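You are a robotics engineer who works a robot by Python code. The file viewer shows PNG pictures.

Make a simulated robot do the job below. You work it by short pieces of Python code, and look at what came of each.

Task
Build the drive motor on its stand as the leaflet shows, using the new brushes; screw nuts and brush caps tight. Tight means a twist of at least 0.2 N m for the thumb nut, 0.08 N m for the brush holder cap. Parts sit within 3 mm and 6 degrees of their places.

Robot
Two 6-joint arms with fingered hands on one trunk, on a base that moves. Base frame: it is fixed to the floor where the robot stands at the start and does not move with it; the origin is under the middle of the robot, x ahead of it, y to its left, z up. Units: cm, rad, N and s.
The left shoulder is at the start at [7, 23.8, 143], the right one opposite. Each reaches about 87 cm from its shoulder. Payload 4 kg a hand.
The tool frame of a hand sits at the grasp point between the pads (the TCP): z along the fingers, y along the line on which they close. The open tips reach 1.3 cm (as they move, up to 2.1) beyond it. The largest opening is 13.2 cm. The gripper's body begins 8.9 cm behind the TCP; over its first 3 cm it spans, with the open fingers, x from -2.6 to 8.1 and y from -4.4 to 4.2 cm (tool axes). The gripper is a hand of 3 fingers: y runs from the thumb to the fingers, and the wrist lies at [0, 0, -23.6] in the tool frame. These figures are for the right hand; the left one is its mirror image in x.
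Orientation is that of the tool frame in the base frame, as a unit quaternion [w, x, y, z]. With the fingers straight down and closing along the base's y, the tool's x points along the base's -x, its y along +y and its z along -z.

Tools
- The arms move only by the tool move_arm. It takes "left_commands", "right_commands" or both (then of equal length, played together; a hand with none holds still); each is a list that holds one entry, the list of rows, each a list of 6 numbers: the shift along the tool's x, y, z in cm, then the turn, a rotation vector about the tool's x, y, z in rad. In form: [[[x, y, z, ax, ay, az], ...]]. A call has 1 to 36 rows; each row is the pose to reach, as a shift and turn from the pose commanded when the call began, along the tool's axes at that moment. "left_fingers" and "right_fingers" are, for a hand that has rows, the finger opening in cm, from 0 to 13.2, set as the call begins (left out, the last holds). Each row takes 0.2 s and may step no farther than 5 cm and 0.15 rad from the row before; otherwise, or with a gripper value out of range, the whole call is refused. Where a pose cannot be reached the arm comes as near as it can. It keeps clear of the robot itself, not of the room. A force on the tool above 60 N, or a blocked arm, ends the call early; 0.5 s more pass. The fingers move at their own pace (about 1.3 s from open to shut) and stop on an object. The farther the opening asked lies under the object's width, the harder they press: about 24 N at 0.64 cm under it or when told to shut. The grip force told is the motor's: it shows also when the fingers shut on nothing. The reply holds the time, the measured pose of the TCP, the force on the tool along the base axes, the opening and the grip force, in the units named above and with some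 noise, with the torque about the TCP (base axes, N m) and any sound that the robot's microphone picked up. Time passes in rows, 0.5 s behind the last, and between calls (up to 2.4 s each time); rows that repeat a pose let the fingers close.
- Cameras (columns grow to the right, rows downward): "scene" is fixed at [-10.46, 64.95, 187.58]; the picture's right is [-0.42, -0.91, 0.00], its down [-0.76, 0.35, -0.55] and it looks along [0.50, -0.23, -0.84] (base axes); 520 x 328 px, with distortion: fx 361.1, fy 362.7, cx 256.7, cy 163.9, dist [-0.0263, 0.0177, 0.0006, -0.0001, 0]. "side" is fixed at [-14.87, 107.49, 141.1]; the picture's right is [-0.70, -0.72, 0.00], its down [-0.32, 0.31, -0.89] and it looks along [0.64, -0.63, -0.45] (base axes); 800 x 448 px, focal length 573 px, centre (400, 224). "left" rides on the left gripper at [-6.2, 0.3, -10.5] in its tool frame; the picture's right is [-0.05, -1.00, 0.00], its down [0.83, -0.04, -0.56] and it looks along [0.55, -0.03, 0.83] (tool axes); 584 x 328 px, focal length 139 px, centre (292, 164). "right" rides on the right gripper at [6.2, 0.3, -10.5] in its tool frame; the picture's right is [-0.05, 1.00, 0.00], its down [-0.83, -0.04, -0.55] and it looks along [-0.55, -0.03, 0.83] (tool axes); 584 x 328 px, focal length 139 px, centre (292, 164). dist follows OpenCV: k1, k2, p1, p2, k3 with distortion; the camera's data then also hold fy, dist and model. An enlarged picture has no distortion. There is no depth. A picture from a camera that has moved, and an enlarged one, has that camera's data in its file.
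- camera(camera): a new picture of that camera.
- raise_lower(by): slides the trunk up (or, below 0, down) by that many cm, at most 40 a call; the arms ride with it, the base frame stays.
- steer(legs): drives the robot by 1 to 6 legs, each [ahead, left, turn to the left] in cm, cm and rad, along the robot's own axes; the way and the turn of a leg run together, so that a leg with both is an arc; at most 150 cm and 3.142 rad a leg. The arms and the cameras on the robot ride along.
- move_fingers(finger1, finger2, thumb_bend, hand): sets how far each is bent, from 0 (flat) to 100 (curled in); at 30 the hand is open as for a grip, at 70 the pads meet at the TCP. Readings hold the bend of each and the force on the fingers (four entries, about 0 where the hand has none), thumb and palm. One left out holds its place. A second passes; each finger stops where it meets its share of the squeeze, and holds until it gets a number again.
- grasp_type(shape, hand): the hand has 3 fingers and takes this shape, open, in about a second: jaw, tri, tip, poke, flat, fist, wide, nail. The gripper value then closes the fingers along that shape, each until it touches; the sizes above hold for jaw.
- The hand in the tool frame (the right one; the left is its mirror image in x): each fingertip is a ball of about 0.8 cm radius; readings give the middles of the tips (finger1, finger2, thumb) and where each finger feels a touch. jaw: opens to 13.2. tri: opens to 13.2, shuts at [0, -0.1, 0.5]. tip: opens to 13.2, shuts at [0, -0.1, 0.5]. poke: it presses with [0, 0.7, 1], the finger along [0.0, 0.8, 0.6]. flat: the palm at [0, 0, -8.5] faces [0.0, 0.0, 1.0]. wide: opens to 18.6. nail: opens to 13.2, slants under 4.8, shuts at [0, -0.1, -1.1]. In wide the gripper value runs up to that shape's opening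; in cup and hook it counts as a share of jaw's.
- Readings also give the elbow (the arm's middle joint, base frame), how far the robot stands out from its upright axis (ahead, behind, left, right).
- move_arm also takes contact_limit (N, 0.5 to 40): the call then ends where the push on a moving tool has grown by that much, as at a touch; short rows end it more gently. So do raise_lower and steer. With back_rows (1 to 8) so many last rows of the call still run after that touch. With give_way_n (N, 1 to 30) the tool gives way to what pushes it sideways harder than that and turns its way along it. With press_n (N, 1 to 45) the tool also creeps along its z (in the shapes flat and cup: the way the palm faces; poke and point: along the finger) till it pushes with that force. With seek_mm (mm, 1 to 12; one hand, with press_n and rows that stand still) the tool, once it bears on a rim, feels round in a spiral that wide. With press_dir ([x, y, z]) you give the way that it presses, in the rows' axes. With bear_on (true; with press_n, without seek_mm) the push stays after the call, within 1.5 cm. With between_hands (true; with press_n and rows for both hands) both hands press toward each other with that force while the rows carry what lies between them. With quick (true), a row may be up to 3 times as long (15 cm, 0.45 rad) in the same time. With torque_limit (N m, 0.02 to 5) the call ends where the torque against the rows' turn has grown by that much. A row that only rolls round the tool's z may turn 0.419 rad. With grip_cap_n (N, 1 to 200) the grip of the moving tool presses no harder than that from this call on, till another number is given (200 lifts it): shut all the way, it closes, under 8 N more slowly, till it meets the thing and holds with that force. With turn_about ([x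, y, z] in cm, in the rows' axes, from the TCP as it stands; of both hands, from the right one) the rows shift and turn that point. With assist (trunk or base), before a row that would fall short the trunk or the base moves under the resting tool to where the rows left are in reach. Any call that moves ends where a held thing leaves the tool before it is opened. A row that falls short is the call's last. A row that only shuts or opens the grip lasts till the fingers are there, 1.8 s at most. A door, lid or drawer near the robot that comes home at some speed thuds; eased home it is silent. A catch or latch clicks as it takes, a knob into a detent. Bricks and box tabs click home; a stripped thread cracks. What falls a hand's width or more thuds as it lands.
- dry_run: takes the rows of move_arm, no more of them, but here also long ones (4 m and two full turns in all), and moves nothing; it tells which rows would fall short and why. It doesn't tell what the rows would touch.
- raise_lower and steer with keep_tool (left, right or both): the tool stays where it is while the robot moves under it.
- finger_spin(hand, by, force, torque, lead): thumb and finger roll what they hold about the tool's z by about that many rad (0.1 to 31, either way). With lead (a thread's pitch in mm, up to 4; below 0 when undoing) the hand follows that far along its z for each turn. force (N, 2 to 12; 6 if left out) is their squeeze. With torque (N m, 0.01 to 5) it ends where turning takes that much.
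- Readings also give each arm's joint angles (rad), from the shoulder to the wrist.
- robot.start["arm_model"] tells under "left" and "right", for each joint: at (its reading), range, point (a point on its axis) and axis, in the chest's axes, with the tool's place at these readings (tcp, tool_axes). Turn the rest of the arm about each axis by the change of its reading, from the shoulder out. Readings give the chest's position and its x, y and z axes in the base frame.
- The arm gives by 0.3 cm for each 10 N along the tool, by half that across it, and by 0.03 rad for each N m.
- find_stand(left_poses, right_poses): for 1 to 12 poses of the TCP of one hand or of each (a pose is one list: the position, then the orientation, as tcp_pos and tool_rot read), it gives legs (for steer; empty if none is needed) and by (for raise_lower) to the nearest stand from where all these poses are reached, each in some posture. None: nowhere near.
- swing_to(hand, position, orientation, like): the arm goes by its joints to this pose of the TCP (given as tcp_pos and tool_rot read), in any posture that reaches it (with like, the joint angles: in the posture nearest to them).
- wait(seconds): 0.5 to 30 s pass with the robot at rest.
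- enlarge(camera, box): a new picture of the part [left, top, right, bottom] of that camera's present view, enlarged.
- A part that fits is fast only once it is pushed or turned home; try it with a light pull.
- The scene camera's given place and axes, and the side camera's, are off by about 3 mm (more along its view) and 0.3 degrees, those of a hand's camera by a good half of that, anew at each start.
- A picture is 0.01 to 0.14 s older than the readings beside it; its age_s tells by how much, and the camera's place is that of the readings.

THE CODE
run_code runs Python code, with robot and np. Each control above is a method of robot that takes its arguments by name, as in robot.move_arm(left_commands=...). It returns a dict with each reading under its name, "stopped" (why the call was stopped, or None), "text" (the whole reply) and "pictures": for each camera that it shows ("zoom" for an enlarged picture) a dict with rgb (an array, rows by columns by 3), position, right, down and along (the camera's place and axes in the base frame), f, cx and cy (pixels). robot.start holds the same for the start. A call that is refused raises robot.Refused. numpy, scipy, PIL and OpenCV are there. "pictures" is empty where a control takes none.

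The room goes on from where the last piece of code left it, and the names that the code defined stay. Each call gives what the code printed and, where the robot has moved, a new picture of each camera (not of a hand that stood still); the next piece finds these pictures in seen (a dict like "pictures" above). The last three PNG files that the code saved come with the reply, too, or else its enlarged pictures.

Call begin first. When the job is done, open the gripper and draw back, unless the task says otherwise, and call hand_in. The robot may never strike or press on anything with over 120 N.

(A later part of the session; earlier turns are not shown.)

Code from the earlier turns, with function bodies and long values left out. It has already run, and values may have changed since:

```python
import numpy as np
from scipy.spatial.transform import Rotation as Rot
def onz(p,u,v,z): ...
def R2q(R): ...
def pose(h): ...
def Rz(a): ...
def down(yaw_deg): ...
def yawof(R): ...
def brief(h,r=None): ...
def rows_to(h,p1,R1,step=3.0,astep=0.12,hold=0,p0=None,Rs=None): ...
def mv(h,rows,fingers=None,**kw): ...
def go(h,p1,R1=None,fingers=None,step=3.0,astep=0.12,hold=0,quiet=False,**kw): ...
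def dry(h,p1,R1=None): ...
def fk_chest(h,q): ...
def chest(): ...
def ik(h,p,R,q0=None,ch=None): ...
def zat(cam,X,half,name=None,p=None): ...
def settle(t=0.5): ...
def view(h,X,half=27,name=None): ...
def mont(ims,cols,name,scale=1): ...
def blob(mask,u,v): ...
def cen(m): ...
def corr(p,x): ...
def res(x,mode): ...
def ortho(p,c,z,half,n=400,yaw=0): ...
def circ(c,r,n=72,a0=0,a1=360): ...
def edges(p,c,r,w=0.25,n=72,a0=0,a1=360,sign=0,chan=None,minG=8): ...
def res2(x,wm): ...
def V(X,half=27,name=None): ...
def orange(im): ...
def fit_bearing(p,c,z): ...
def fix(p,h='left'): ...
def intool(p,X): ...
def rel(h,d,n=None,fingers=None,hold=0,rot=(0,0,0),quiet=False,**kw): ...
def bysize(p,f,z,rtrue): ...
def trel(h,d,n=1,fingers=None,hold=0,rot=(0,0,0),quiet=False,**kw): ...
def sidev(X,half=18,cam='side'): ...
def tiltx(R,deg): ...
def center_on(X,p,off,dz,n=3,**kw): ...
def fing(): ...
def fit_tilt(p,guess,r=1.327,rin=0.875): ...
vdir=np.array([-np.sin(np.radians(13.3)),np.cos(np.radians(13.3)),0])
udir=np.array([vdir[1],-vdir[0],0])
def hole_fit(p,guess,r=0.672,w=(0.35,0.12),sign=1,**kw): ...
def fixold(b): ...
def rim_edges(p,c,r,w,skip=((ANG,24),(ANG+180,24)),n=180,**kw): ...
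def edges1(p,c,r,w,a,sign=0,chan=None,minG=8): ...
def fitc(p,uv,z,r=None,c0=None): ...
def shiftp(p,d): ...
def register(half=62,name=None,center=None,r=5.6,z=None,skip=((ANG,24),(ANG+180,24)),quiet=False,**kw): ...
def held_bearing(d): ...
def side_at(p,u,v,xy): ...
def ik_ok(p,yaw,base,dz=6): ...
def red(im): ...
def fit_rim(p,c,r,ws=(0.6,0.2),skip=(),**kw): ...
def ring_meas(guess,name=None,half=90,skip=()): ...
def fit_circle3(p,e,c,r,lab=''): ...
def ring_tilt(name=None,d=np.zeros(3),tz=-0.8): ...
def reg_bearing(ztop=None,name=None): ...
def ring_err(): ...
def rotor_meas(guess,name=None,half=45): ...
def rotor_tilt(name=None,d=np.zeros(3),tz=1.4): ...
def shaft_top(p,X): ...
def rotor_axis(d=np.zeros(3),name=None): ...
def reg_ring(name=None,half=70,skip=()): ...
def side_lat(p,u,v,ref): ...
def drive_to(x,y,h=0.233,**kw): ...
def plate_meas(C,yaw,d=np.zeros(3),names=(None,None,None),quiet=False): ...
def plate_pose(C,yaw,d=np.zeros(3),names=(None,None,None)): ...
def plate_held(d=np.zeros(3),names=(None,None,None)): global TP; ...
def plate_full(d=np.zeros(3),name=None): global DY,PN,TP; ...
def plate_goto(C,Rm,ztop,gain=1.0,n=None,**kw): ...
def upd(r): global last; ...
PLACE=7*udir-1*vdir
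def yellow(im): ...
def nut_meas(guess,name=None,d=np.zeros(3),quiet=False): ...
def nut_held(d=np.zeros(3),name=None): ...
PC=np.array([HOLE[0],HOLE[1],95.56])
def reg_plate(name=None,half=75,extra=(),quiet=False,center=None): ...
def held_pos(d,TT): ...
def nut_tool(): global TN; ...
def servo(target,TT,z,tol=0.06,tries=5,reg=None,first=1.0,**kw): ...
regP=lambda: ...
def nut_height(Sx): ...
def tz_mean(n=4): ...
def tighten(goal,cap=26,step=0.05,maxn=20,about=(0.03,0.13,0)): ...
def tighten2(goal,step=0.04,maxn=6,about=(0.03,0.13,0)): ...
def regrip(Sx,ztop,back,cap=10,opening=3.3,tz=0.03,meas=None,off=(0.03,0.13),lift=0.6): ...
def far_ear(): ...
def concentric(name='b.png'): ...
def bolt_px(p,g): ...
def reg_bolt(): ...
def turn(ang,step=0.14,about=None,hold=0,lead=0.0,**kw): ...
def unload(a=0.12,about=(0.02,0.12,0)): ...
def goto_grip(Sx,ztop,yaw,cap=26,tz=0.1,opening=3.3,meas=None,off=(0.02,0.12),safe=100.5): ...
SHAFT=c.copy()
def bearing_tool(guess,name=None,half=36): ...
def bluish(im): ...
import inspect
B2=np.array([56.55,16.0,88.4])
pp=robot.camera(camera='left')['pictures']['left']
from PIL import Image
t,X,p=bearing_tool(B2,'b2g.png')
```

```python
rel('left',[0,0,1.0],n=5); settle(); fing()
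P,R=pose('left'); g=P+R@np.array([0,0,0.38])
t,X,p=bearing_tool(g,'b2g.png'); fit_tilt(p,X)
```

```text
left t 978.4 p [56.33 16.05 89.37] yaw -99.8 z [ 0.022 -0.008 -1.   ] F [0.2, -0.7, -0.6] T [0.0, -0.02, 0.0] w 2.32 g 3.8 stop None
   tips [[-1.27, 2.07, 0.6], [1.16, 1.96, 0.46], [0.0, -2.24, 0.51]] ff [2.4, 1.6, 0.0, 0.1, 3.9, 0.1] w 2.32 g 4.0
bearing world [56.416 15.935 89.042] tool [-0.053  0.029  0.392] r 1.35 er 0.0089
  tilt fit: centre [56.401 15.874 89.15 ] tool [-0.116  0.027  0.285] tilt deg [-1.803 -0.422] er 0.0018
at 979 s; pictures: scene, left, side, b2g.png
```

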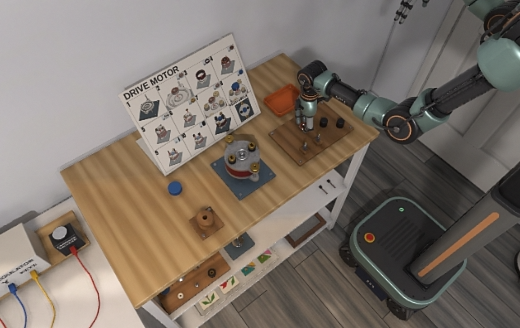

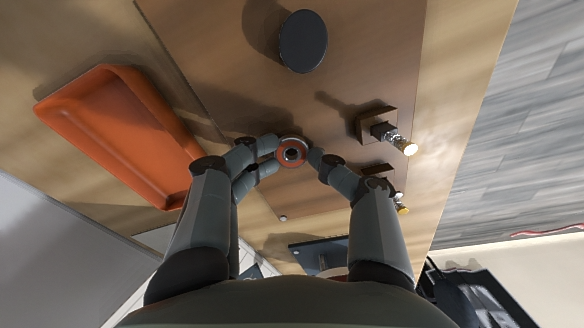

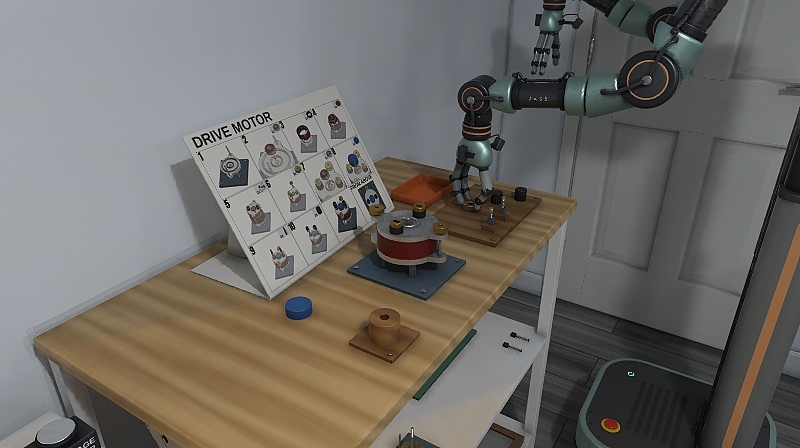

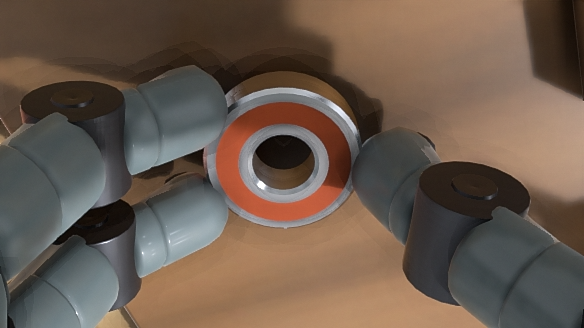

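```python
rel('left',[0,0,2.5],n=7); settle(); fing()
P,R=pose('left'); g=P+R@np.array([0,0,0.38])
t,X,p=bearing_tool(g,'b2g.png'); fit_tilt(p,X)
C1=np.array([54.94,8.50,89.93])
def cap_meas(guess,quiet=False,name=None,half=36,r=1.365):
    p=V(guess,half,name); c=np.array(guess,float)
    for it in range(2):
        e=edges(p,c,r,0.35 if it==0 else 0.2,sign=-1,chan=bluish)
        pts=np.array([onz(p,u,v,c[2]) for u,v in e]); f,er=fitc(pts) if False else (None,None)
        break
    return p
```

```text
left t 980.7 p [56.51 16.02 91.81] yaw -99.8 z [ 0.022 -0.008 -1.   ] F [-0.5, -0.4, -0.6] T [0.03, 0.0, -0.01] w 2.32 g 4.1 stop None
   tips [[-1.27, 2.07, 0.6], [1.16, 1.96, 0.46], [0.0, -2.24, 0.51]] ff [2.4, 1.7, 0.0, 0.1, 3.7, 0.0] w 2.32 g 4.0
bearing world [56.514 15.919 91.452] tool [-0.054  0.03   0.395] r 1.347 er 0.0085
  tilt fit: centre [56.499 15.854 91.567] tool [-0.121  0.028  0.28 ] tilt deg [-1.846 -0.255] er 0.0018
at 981 s; pictures: scene, left, side, b2g.png
```

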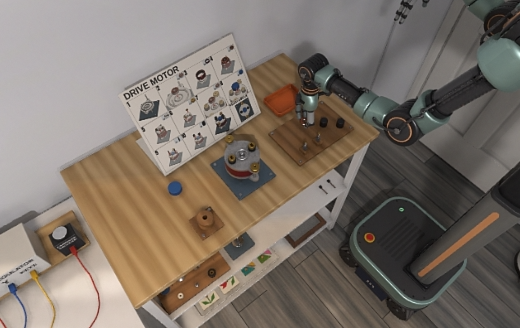

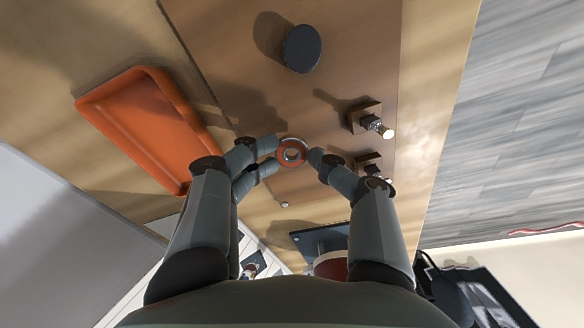

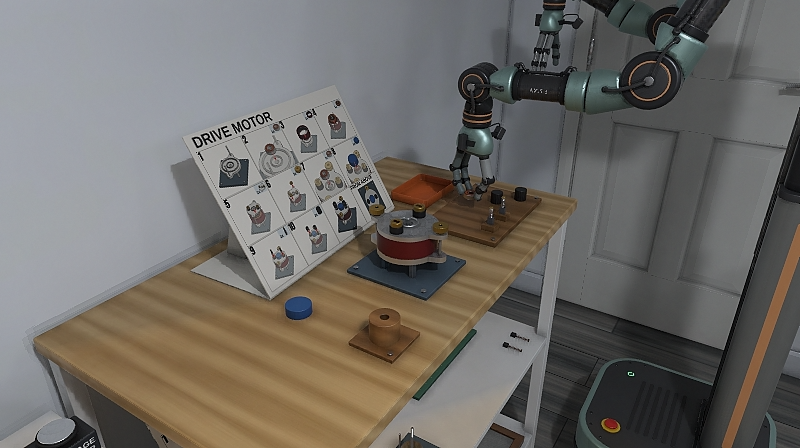

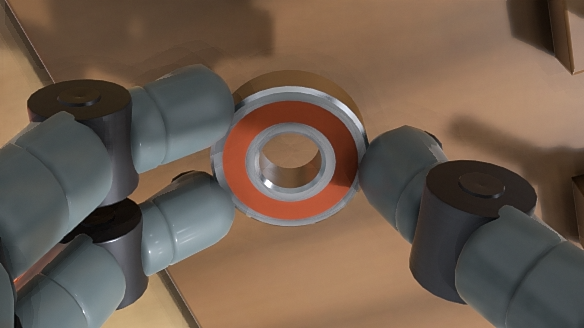

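```python
def cap_meas(guess,quiet=False,name=None,half=30,r=1.365,ws=(0.45,0.18)):
    c=np.array(guess,float); p=V(c,half,name)
    for w in ws:
        e=edges(p,c,r,w,sign=-1,chan=bluish); f,er=fitc(p,e,c[2]); c[:2]=f[:2]
    X=bysize(p,f,c[2],r)
    if not quiet: print('cap fit',f,'er',round(er,4),'n',len(e),'bysize',X,'tool',intool(p,X))
    return intool(p,X),X,p
rel('left',[-0.8,-3.8,0],n=10); settle(); fing()
t,X,p=cap_meas(C1,name='c1.png')
```

```text
left t 983.6 p [55.68 12.22 91.83] yaw -99.8 z [ 0.022 -0.008 -1.   ] F [0.1, -0.4, -0.5] T [0.0, -0.01, -0.02] w 2.32 g 3.6 stop None
   tips [[-1.27, 2.07, 0.6], [1.16, 1.96, 0.46], [0.0, -2.24, 0.51]] ff [2.4, 1.8, 0.0, 0.1, 3.8, 0.1] w 2.32 g 4.5
cap fit [54.909  8.505  1.342] er 0.0062 n 72 bysize [54.912  8.548 89.719] tool [-3.699 -0.22   2.212]
at 984 s; pictures: scene, left, side, c1.png
```

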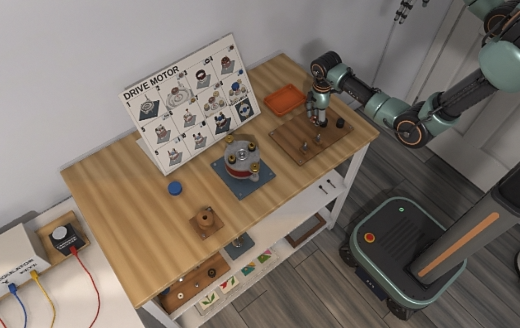

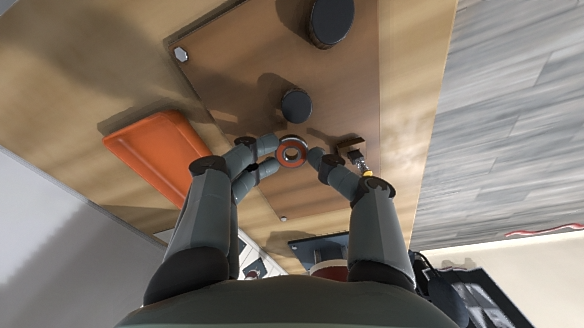

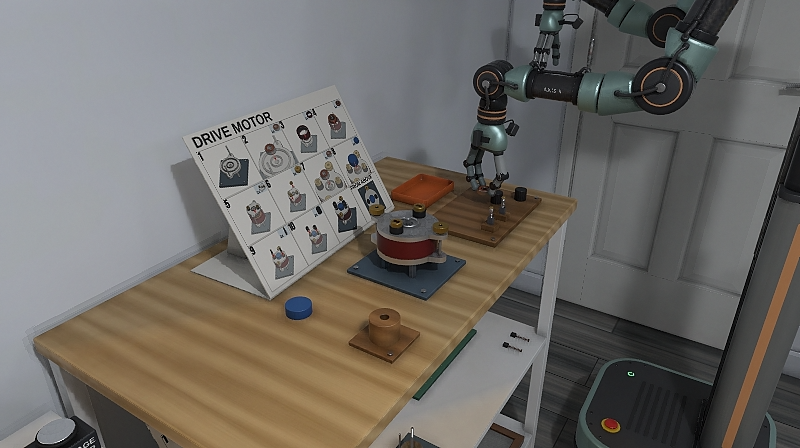

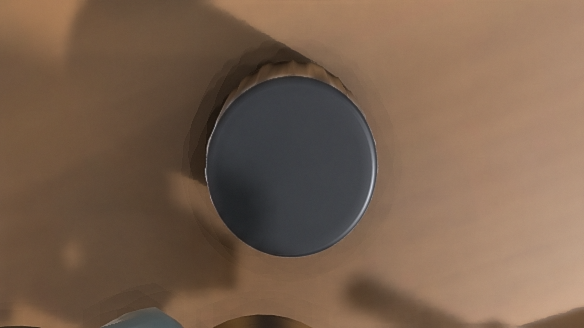

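```python
P,R=pose('left'); Bc=P+R@np.array([-0.05,0.03,0.39])
d=np.array([54.91,8.52,0])-Bc; d[2]=0
rel('left',d,n=10); settle()
P,R=pose('left'); print('bearing at',P+R@np.array([-0.05,0.03,0.39]))
rel('left',[0,0,-0.75],n=6,contact_limit=1.5); settle(); fing()
P,R=pose('left'); g=P+R@np.array([0,0,0.38])
t,X,p=bearing_tool(g,'b2g.png'); fit_tilt(p,X)
z=zat('side',[54.91,8.52,90.5],22,'s.png')
```

```text
left t 986.4 p [54.83  8.61 91.9 ] yaw -99.8 z [ 0.022 -0.008 -1.   ] F [0.7, 0.0, -0.3] T [0.0, 0.01, -0.02] w 2.32 g 4.0 stop None
bearing at [54.86   8.563 91.511]
left t 988.8 p [54.99  8.51 91.36] yaw -99.8 z [ 0.022 -0.008 -1.   ] F [-0.3, -0.4, 0.4] T [0.0, 0.01, -0.03] w 2.32 g 4.0 stop stopped in row 6 (left hand): the force on the tool changed by as much as was asked; the commanded pose now lies on the row's line, as far along as the tool got
   tips [[-1.27, 2.07, 0.6], [1.16, 1.96, 0.46], [0.0, -2.24, 0.51]] ff [2.4, 1.7, 0.1, 0.0, 4.1, 0.0] w 2.32 g 3.6
bearing world [55.01   8.527 91.038] tool [-0.042  0.036  0.402] r 1.351 er 0.0037
  tilt fit: centre [54.995  8.448 91.179] tool [-0.123  0.038  0.261] tilt deg [-0.751  0.078] er 0.0019
at 989 s; pictures: scene, left, side, b2g.png, s.png
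```

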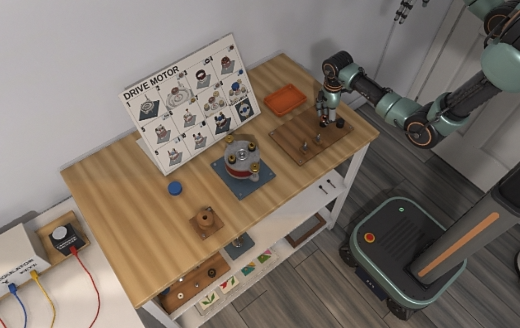

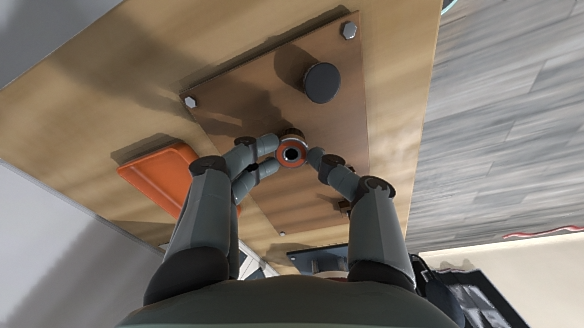

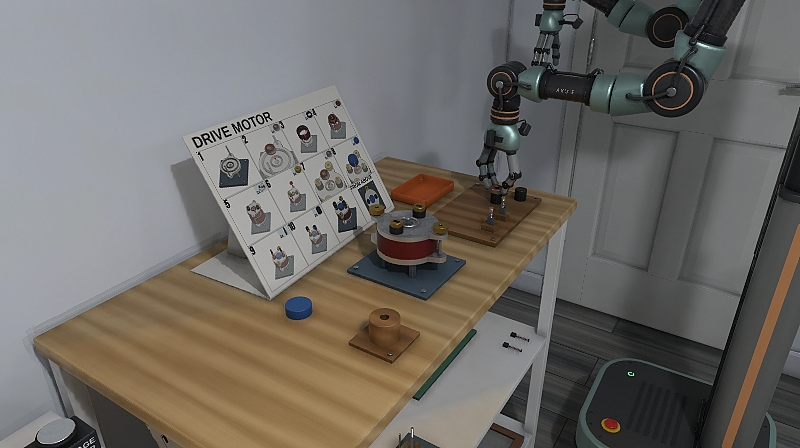

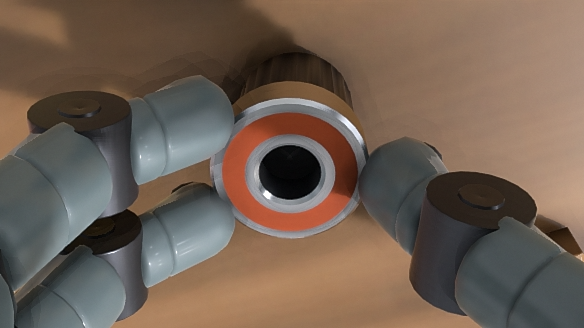

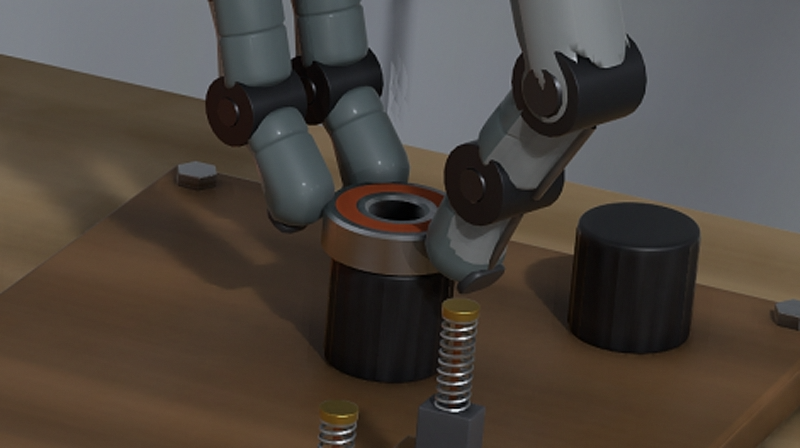

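```python
trel('left',[0,0,0],1,fingers=3.3,hold=4); settle()
g=np.array([55.0,8.52,90.95])
for i in range(4):
    t,X,p=bearing_tool(g,'b2.png'); e=t-np.array([0.0,0.08,0.14]); print('err',e)
    if np.hypot(*e[:2])<0.1 and abs(e[2])<0.06: break
    trel('left',e*(1 if i==0 else 0.7),2,quiet=True,contact_limit=4); settle()
```

```text
left t 991.2 p [54.96  8.51 91.36] yaw -99.8 z [ 0.022 -0.008 -1.   ] F [-0.6, -0.3, 0.3] T [0.02, -0.03, 0.04] w 3.01 g 0.0 stop None
bearing world [55.023  8.534 91.011] tool [-0.033  0.045  0.435] r 1.351 er 0.0016
err [-0.033 -0.035  0.295]
bearing world [55.084  8.55  90.913] tool [0.019 0.127 0.123] r 1.339 er 0.0013
err [ 0.019  0.047 -0.017]
at 993 s; pictures: scene, left, side, b2.png
```

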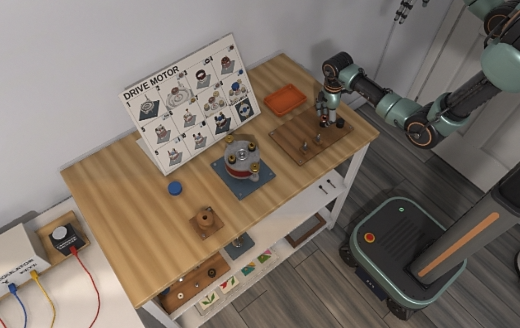

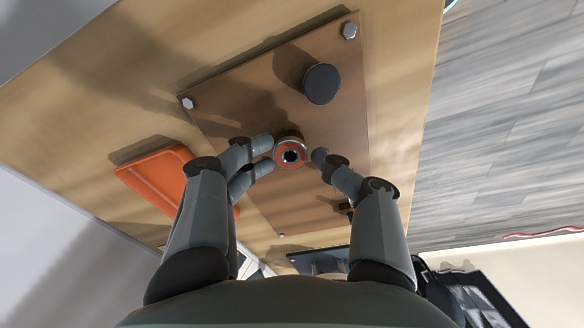

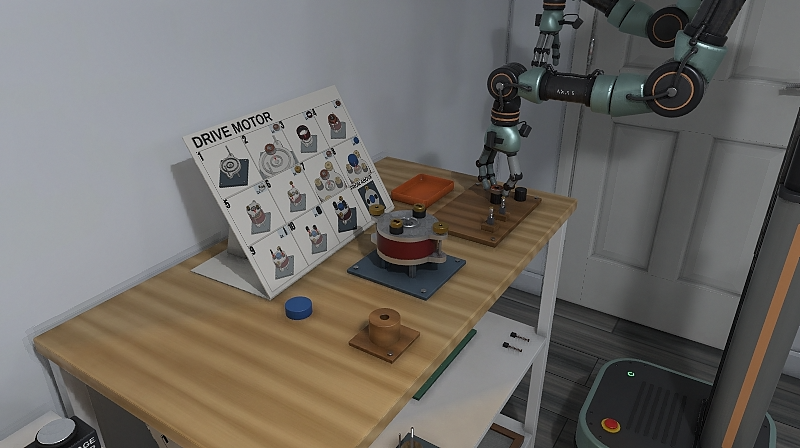

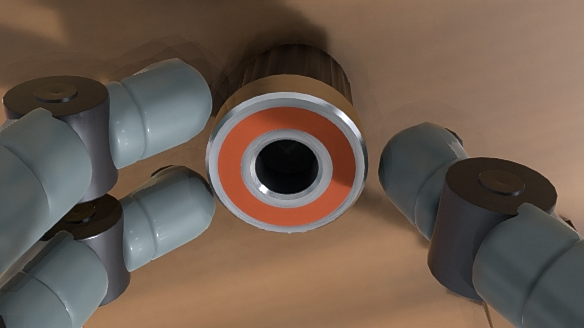

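```python
trel('left',[0,0,0],1,fingers=0,hold=7,grip_cap_n=9); settle(); fing()
P,R=pose('left'); t,X,p=bearing_tool(P+R@[0,0.08,0.14],'b2g.png'); fit_tilt(p,X)
rel('left',[0,0,0.8],n=3); settle(); fing()
P,R=pose('left'); t,X,p=bearing_tool(P+R@[0,0.08,0.14],'b2h.png'); fit_tilt(p,X)
```

```text
left t 995.1 p [54.92  8.59 90.99] yaw -99.8 z [ 0.022 -0.008 -1.   ] F [0.1, 0.9, 0.5] T [0.03, 0.03, 0.0] w 2.33 g 9.5 stop None
   tips [[-1.25, 2.07, 0.47], [1.21, 2.07, 0.53], [0.0, -2.05, 0.38]] ff [5.3, 4.0, 0.0, 0.0, 9.0, 0.0] w 2.33 g 9.1
bearing world [55.124  8.586 90.89 ] tool [0.051 0.162 0.142] r 1.349 er 0.0073
  tilt fit: centre [55.104  8.466 91.1  ] tool [-0.071  0.167 -0.068] tilt deg [1.05  1.097] er 0.0013
left t 996.5 p [54.82  8.55 91.82] yaw -99.8 z [ 0.022 -0.008 -1.   ] F [0.2, 0.1, -0.8] T [0.03, 0.0, 0.03] w 2.34 g 8.9 stop None
   tips [[-1.25, 2.07, 0.47], [1.21, 2.07, 0.53], [0.0, -2.05, 0.38]] ff [5.3, 4.1, 0.0, 0.0, 8.9, 0.0] w 2.34 g 9.1
bearing world [55.02   8.549 91.675] tool [0.053 0.163 0.145] r 1.344 er 0.0073
  tilt fit: centre [55.     8.429 91.886] tool [-0.07   0.168 -0.066] tilt deg [1.002 1.102] er 0.0013
at 997 s; pictures: scene, left, side, b2g.png, b2h.png
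```

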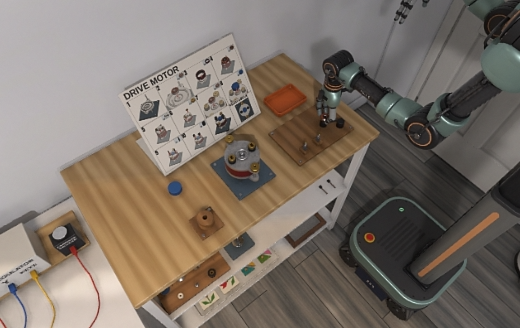

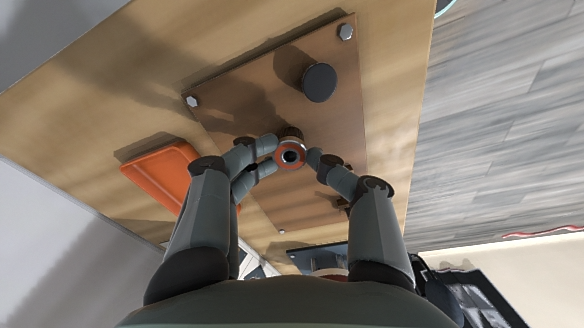

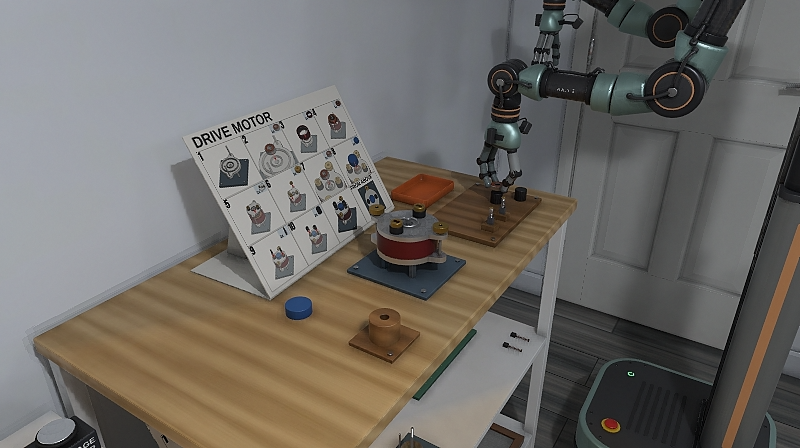

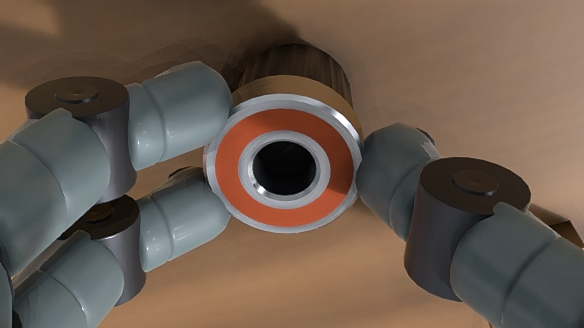

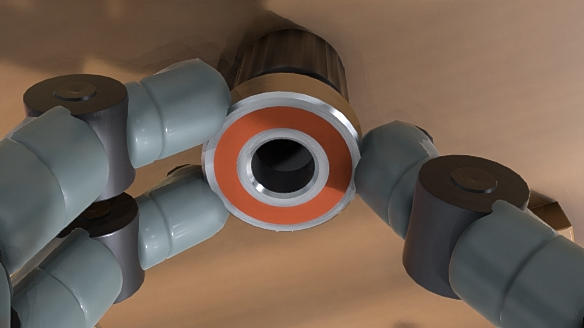

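```python
rel('left',[0.5,0,4.0],n=4,quiet=True)
P,R=pose('left'); Rb=Rz(np.radians(23.1))@R if False else None
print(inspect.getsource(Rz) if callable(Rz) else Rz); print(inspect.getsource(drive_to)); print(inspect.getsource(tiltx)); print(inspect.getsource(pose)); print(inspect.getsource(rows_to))
```

```text
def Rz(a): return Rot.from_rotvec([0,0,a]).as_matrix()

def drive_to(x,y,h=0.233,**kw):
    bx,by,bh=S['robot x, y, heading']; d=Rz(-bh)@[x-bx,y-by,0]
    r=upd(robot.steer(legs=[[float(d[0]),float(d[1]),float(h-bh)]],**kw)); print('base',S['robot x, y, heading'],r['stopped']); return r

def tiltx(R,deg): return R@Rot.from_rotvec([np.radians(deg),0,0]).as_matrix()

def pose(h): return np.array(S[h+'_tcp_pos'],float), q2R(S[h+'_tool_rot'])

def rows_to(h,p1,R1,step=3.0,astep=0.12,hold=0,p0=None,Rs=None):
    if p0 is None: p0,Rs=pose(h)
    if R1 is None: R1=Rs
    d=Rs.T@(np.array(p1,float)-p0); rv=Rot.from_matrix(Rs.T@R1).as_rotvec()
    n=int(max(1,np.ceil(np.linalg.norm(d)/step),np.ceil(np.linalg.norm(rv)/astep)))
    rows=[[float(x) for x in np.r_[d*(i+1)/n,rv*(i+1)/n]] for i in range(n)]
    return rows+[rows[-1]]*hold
at 998 s; pictures: scene, left, side
```

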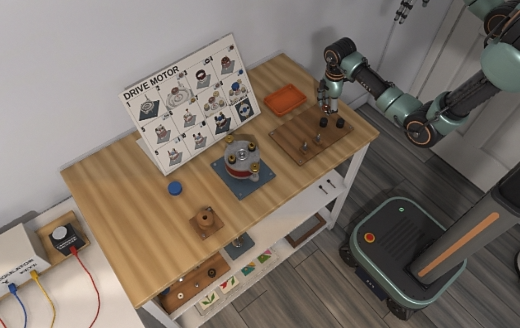

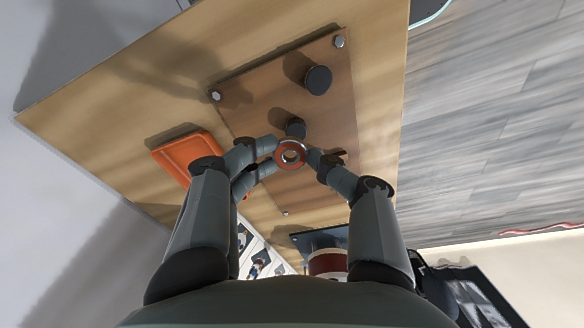

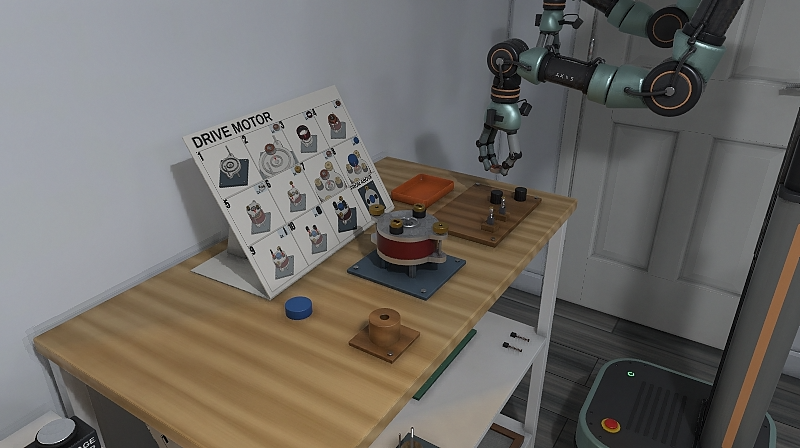

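```python
def level_R(R,n):
    n=np.array(n,float); n/=np.linalg.norm(n); ax=np.cross(n,[0,0,1.]); return Rot.from_rotvec(ax).as_matrix()@R
P,R=pose('left'); RL=level_R(R,[np.radians(1.0),np.radians(1.1),1]); RL=Rz(np.radians(-76.7-yawof(RL)))@RL
print(RL, yawof(RL))
tg=58*udir-5*vdir; tg=np.array([tg[0],tg[1],100.7])
go('left',tg,RL,step=1.5,astep=0.08); settle(); fing()
drive_to(*PLACE[:2]); settle(); brief('left'); fing()
P,R=pose('left'); t,X,p=bearing_tool(P+R@[0.05,0.16,0.14],'b2h.png'); fit_tilt(p,X)
```

```text
[[-0.23   0.973  0.032]
 [ 0.973  0.23   0.026]
 [ 0.018  0.037 -0.999]] -76.7
left t 999.8 p [ 57.45   8.3  100.68] yaw -76.9 z [ 0.034  0.024 -0.999] F [-0.3, 0.7, -0.3] T [0.01, -0.01, -0.02] w 2.34 g 8.8 stop None
   tips [[-1.25, 2.07, 0.47], [1.28, 2.05, 0.5], [0.0, -2.05, 0.38]] ff [4.5, 4.9, 0.0, 0.0, 9.0, 0.0] w 2.34 g 8.9
base [7.33, 0.78, 0.231] None
left t 1003.3 p [ 50.54  35.01 100.66] yaw -77.7 z [ 0.034  0.026 -0.999] F [0.0, 0.2, -0.3] T [-0.01, 0.01, -0.01] w 2.34 g 9.2 stop None
   tips [[-1.25, 2.07, 0.47], [1.28, 2.05, 0.5], [0.0, -2.05, 0.38]] ff [4.7, 4.8, 0.1, 0.0, 9.0, 0.0] w 2.34 g 9.2
bearing world [ 50.692  34.903 100.723] tool [-0.057  0.163 -0.024] r 1.369 er 0.0059
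  tilt fit: centre [ 50.699  34.858 100.788] tool [-0.1    0.164 -0.09 ] tilt deg [ 0.13  -1.502] er 0.0017
at 1003 s; pictures: scene, right, left, side, b2h.png
```

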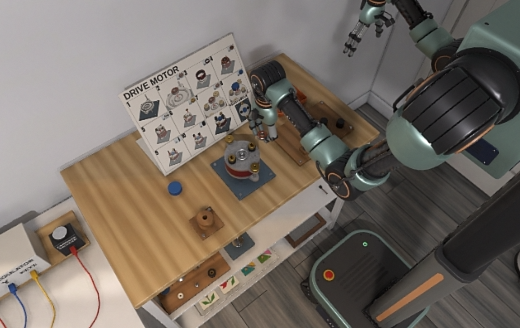

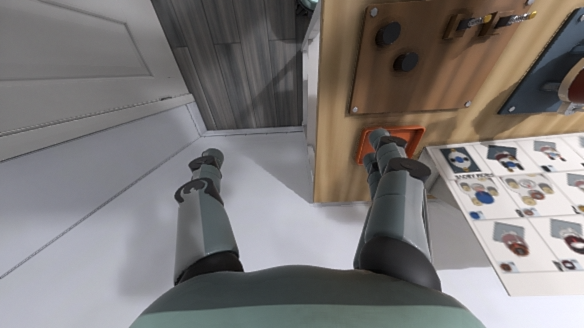

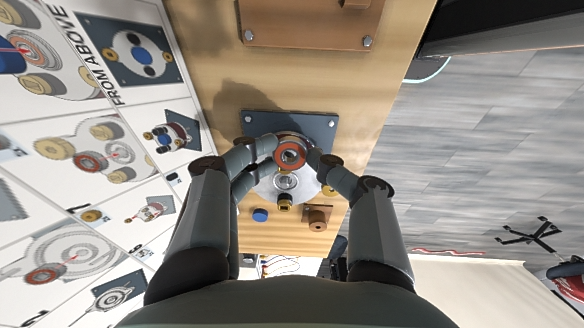

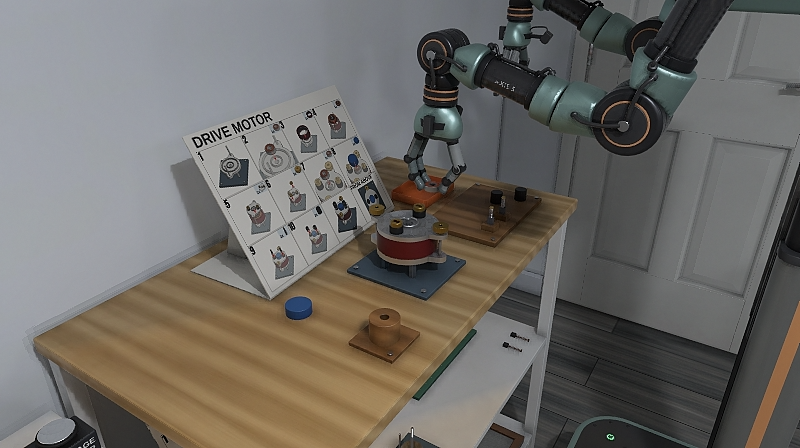

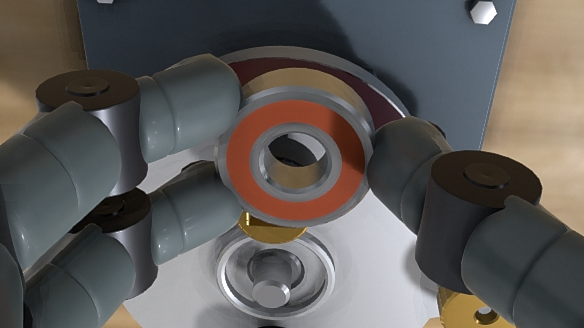

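```python
print(PC,SHAFT)
p=V(SHAFT,24,'sh.png')
c=SHAFT.copy()
for w in (0.3,0.12):
    e=edges(p,c,0.42,w,n=48); f,er=fitc(p,e,c[2]); c[:2]=f[:2]; print(f,er,len(e))
d=reg_plate('rp.png')
```

```text
[49.78 42.28 95.56] [49.823 42.3   96.63 ]
[49.719 42.265  0.594] 0.007335644590293289 46
[49.703 42.376  0.479] 0.003458805789334496 31
  regPlate shift [ 0.109 -0.001  0.053] r 5.581 er 0.0069 37
at 1003 s; pictures: sh.png, rp.png
```

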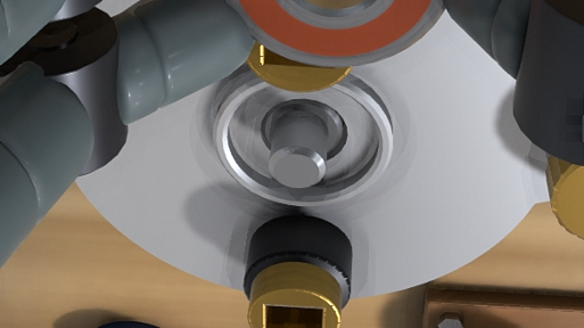

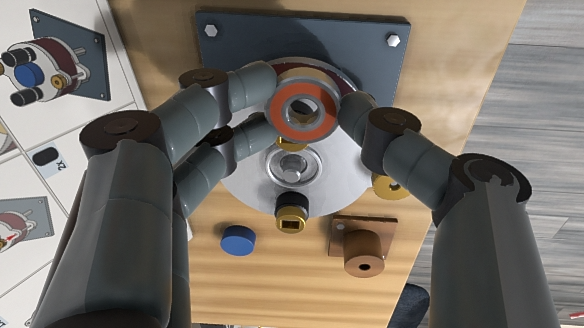

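```python
P,R=pose('left'); RL=level_R(R,[np.radians(0.13),np.radians(-1.5),1]); RL=Rz(np.radians(-76.7-yawof(RL)))@RL
TB=np.array([0.0,0.165,0.08])
sh=np.array([49.70,42.33,100.6])
go('left',sh-RL@TB,RL,step=1.2); settle()
P,R=pose('left'); t,X,p=bearing_tool(P+R@TB,'b2h.png'); fit_tilt(p,X)
d=reg_plate('rp.png')
```

```text
left t 1005.1 p [ 49.59  42.21 100.79] yaw -76.5 z [ 0.041  0.003 -0.999] F [0.4, 0.2, -0.4] T [-0.01, 0.0, 0.01] w 2.35 g 8.8 stop None
bearing world [ 49.683  42.286 100.668] tool [0.    0.132 0.067] r 1.342 er 0.0031
  tilt fit: centre [ 49.7    42.195 100.828] tool [-0.094  0.133 -0.092] tilt deg [-0.652  0.275] er 0.0018
  regPlate shift [0.09  0.041 0.013] r 5.595 er 0.004 59
at 1006 s; pictures: scene, left, side, b2h.png, rp.png
```

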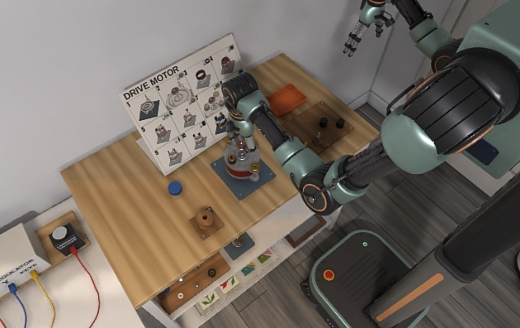

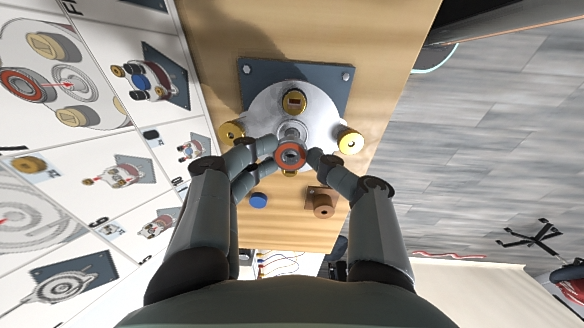

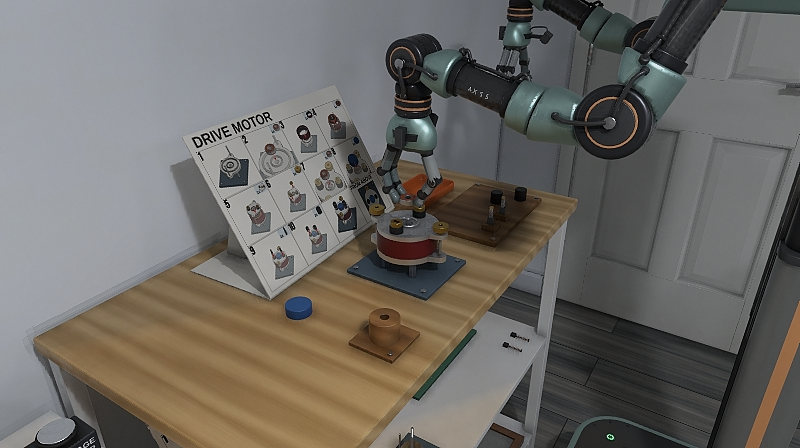

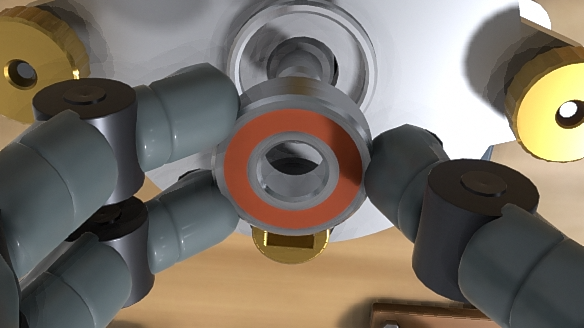

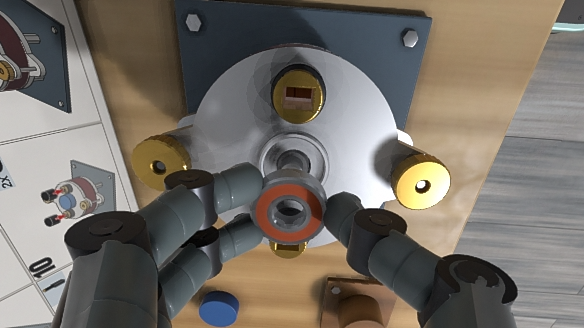

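```python
TB=np.array([0.0,0.135,0.07])
e=servo(SHAFT,TB,98.05,tol=0.05,tries=6,reg=lambda:reg_plate(quiet=True),contact_limit=4)
P,R=pose('left'); t,X,p=bearing_tool(P+R@TB,'b2h.png'); fit_tilt(p,X); d=reg_plate('rp.png'); print(X+d-SHAFT)
z=zat('side',[49.8,42.3,97],24,'s.png')
```

```text
servo err [ 0.047 -0.027 -2.63 ]
  servo err [ 0.045  0.042 -0.025]
  servo err [ 0.04   0.04  -0.031]
  servo err [-0.04  -0.015  0.015]
bearing world [49.745 42.278 98.1  ] tool [-0.     0.131  0.068] r 1.347 er 0.0027
  tilt fit: centre [49.762 42.188 98.258] tool [-0.093  0.132 -0.09 ] tilt deg [-0.615  0.244] er 0.002
  regPlate shift [ 0.115  0.037 -0.064] r 5.627 er 0.0046 66
[0.036 0.015 1.406]
at 1010 s; pictures: scene, left, side, b2h.png, rp.png, s.png
```

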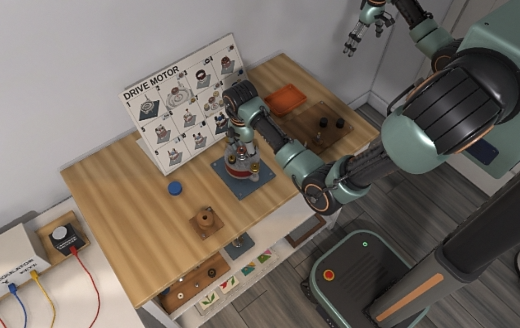

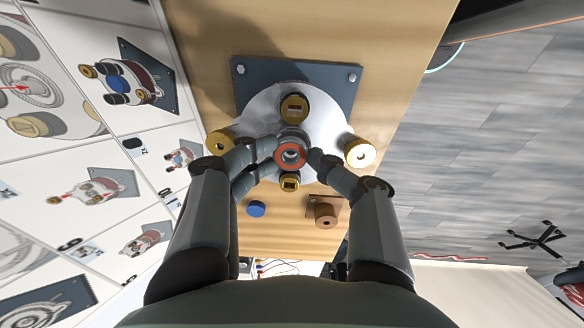

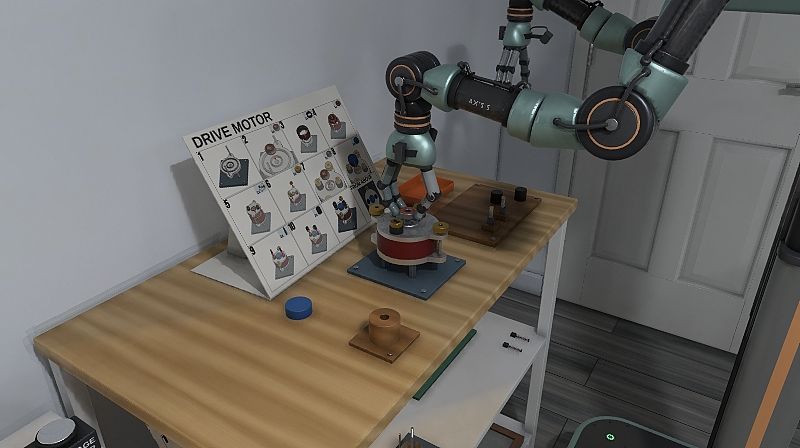

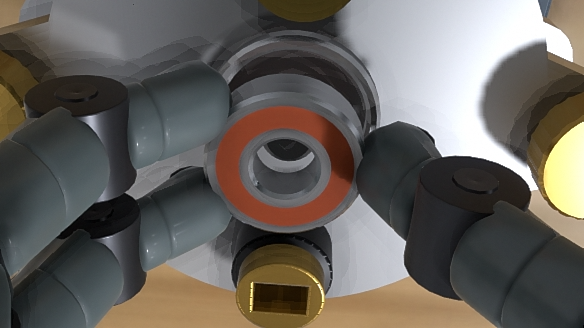

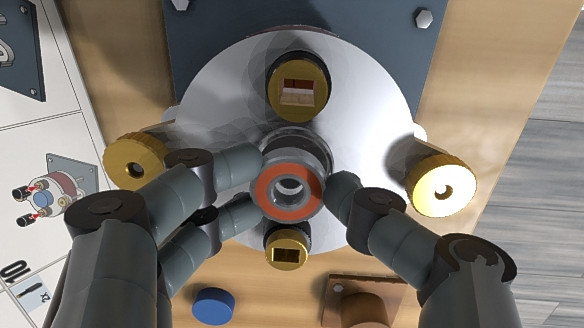

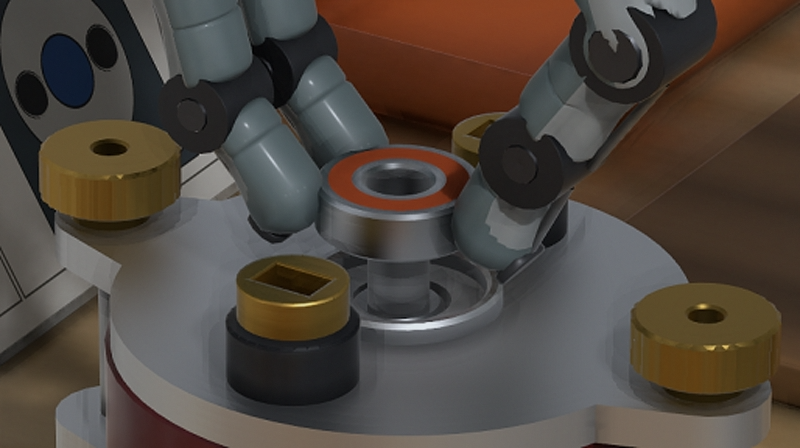

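```python
rel('left',[0,0,-1.3],n=10,contact_limit=4); settle(); fing()
P,R=pose('left'); t,X,p=bearing_tool(P+R@TB,'b2h.png'); fit_tilt(p,X); d=reg_plate(); print(X+d-PC)
z=zat('side',[49.8,42.3,97],24,'s.png')
```

```text
left t 1012.8 p [49.53 42.27 97.13] yaw -76.5 z [ 0.036 -0.    -0.999] F [-0.2, 0.6, -0.4] T [0.03, 0.03, -0.01] w 2.41 g 8.7 stop stopped in row 10 (left hand): the force on the tool changed by as much as was asked; the commanded pose now lies on the row's line, as far along as the tool got
   tips [[-1.24, 1.96, 0.49], [1.28, 2.05, 0.5], [0.03, -2.09, 0.33]] ff [4.8, 4.5, 0.1, 0.1, 8.4, 0.0] w 2.41 g 8.8
bearing world [49.666 42.285 97.127] tool [-0.011  0.1    0.052] r 1.351 er 0.0036
  tilt fit: centre [49.682 42.199 97.279] tool [-0.1    0.101 -0.099] tilt deg [-0.852  0.073] er 0.0013
  regPlate shift [ 0.148  0.014 -0.012] r 5.606 er 0.0045 71
[0.034 0.02  1.555]
at 1018 s; pictures: scene, left, side, b2h.png, s.png
```

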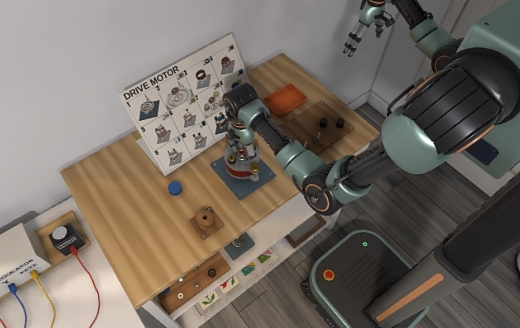

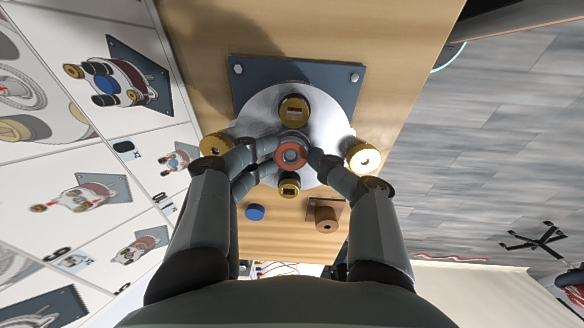

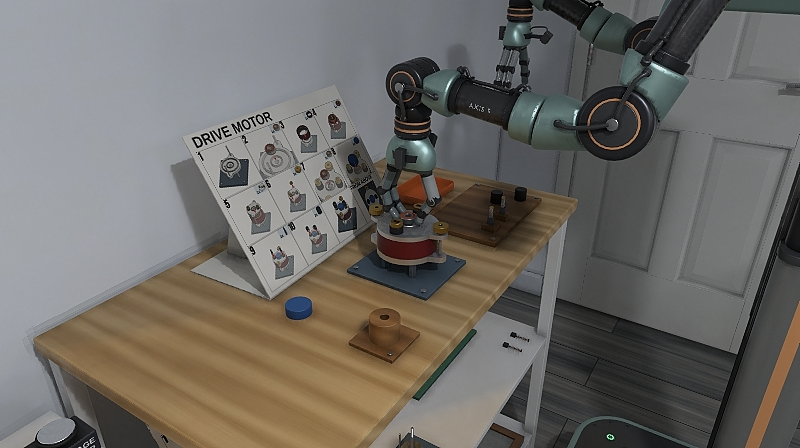

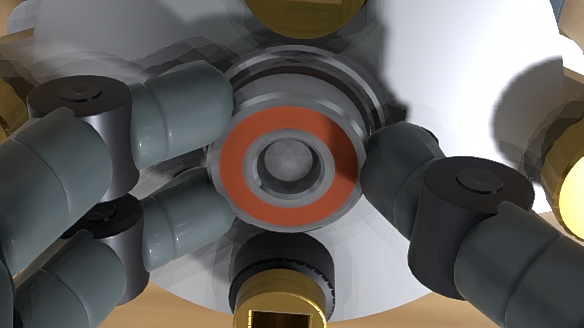

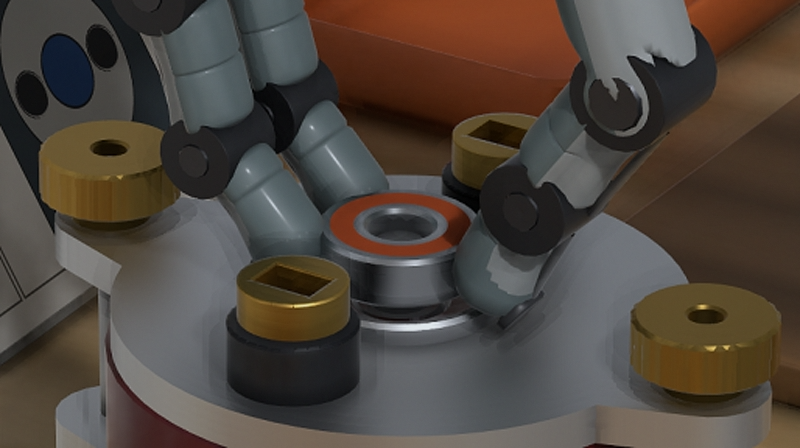

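```python
trel('left',[0,0,-0.08],1,fingers=3.4,hold=4); settle(); 
rel('left',[0,0,1.5],n=3); settle()
t,X,p=bearing_tool([49.68,42.28,96.5],'b2h.png'); fit_tilt(p,X); d=reg_plate(); print(X+d-PC)
z=zat('side',[49.8,42.3,97],24,'s.png')
```

```text
left t 1023.5 p [49.48 42.23 97.22] yaw -76.5 z [ 0.036 -0.    -0.999] F [0.4, 0.0, 0.0] T [-0.02, 0.01, -0.01] w 3.25 g 0.1 stop None
left t 1025.1 p [49.46 42.33 98.59] yaw -76.5 z [ 0.036 -0.    -0.999] F [0.3, 0.3, -0.1] T [0.0, 0.0, -0.03] w 3.25 g 0.1 stop None
bearing world [49.642 42.35  96.589] tool [-0.022  0.01   2.086] r 1.353 er 0.0185
  tilt fit: centre [49.652 42.252 96.793] tool [-0.122  0.003  1.883] tilt deg [-4.573 -0.557] er 0.0011
  regPlate shift [ 0.133 -0.027  0.034] r 5.586 er 0.0037 67
[-0.005  0.043  1.064]
at 1026 s; pictures: scene, left, side, b2h.png, s.png
```

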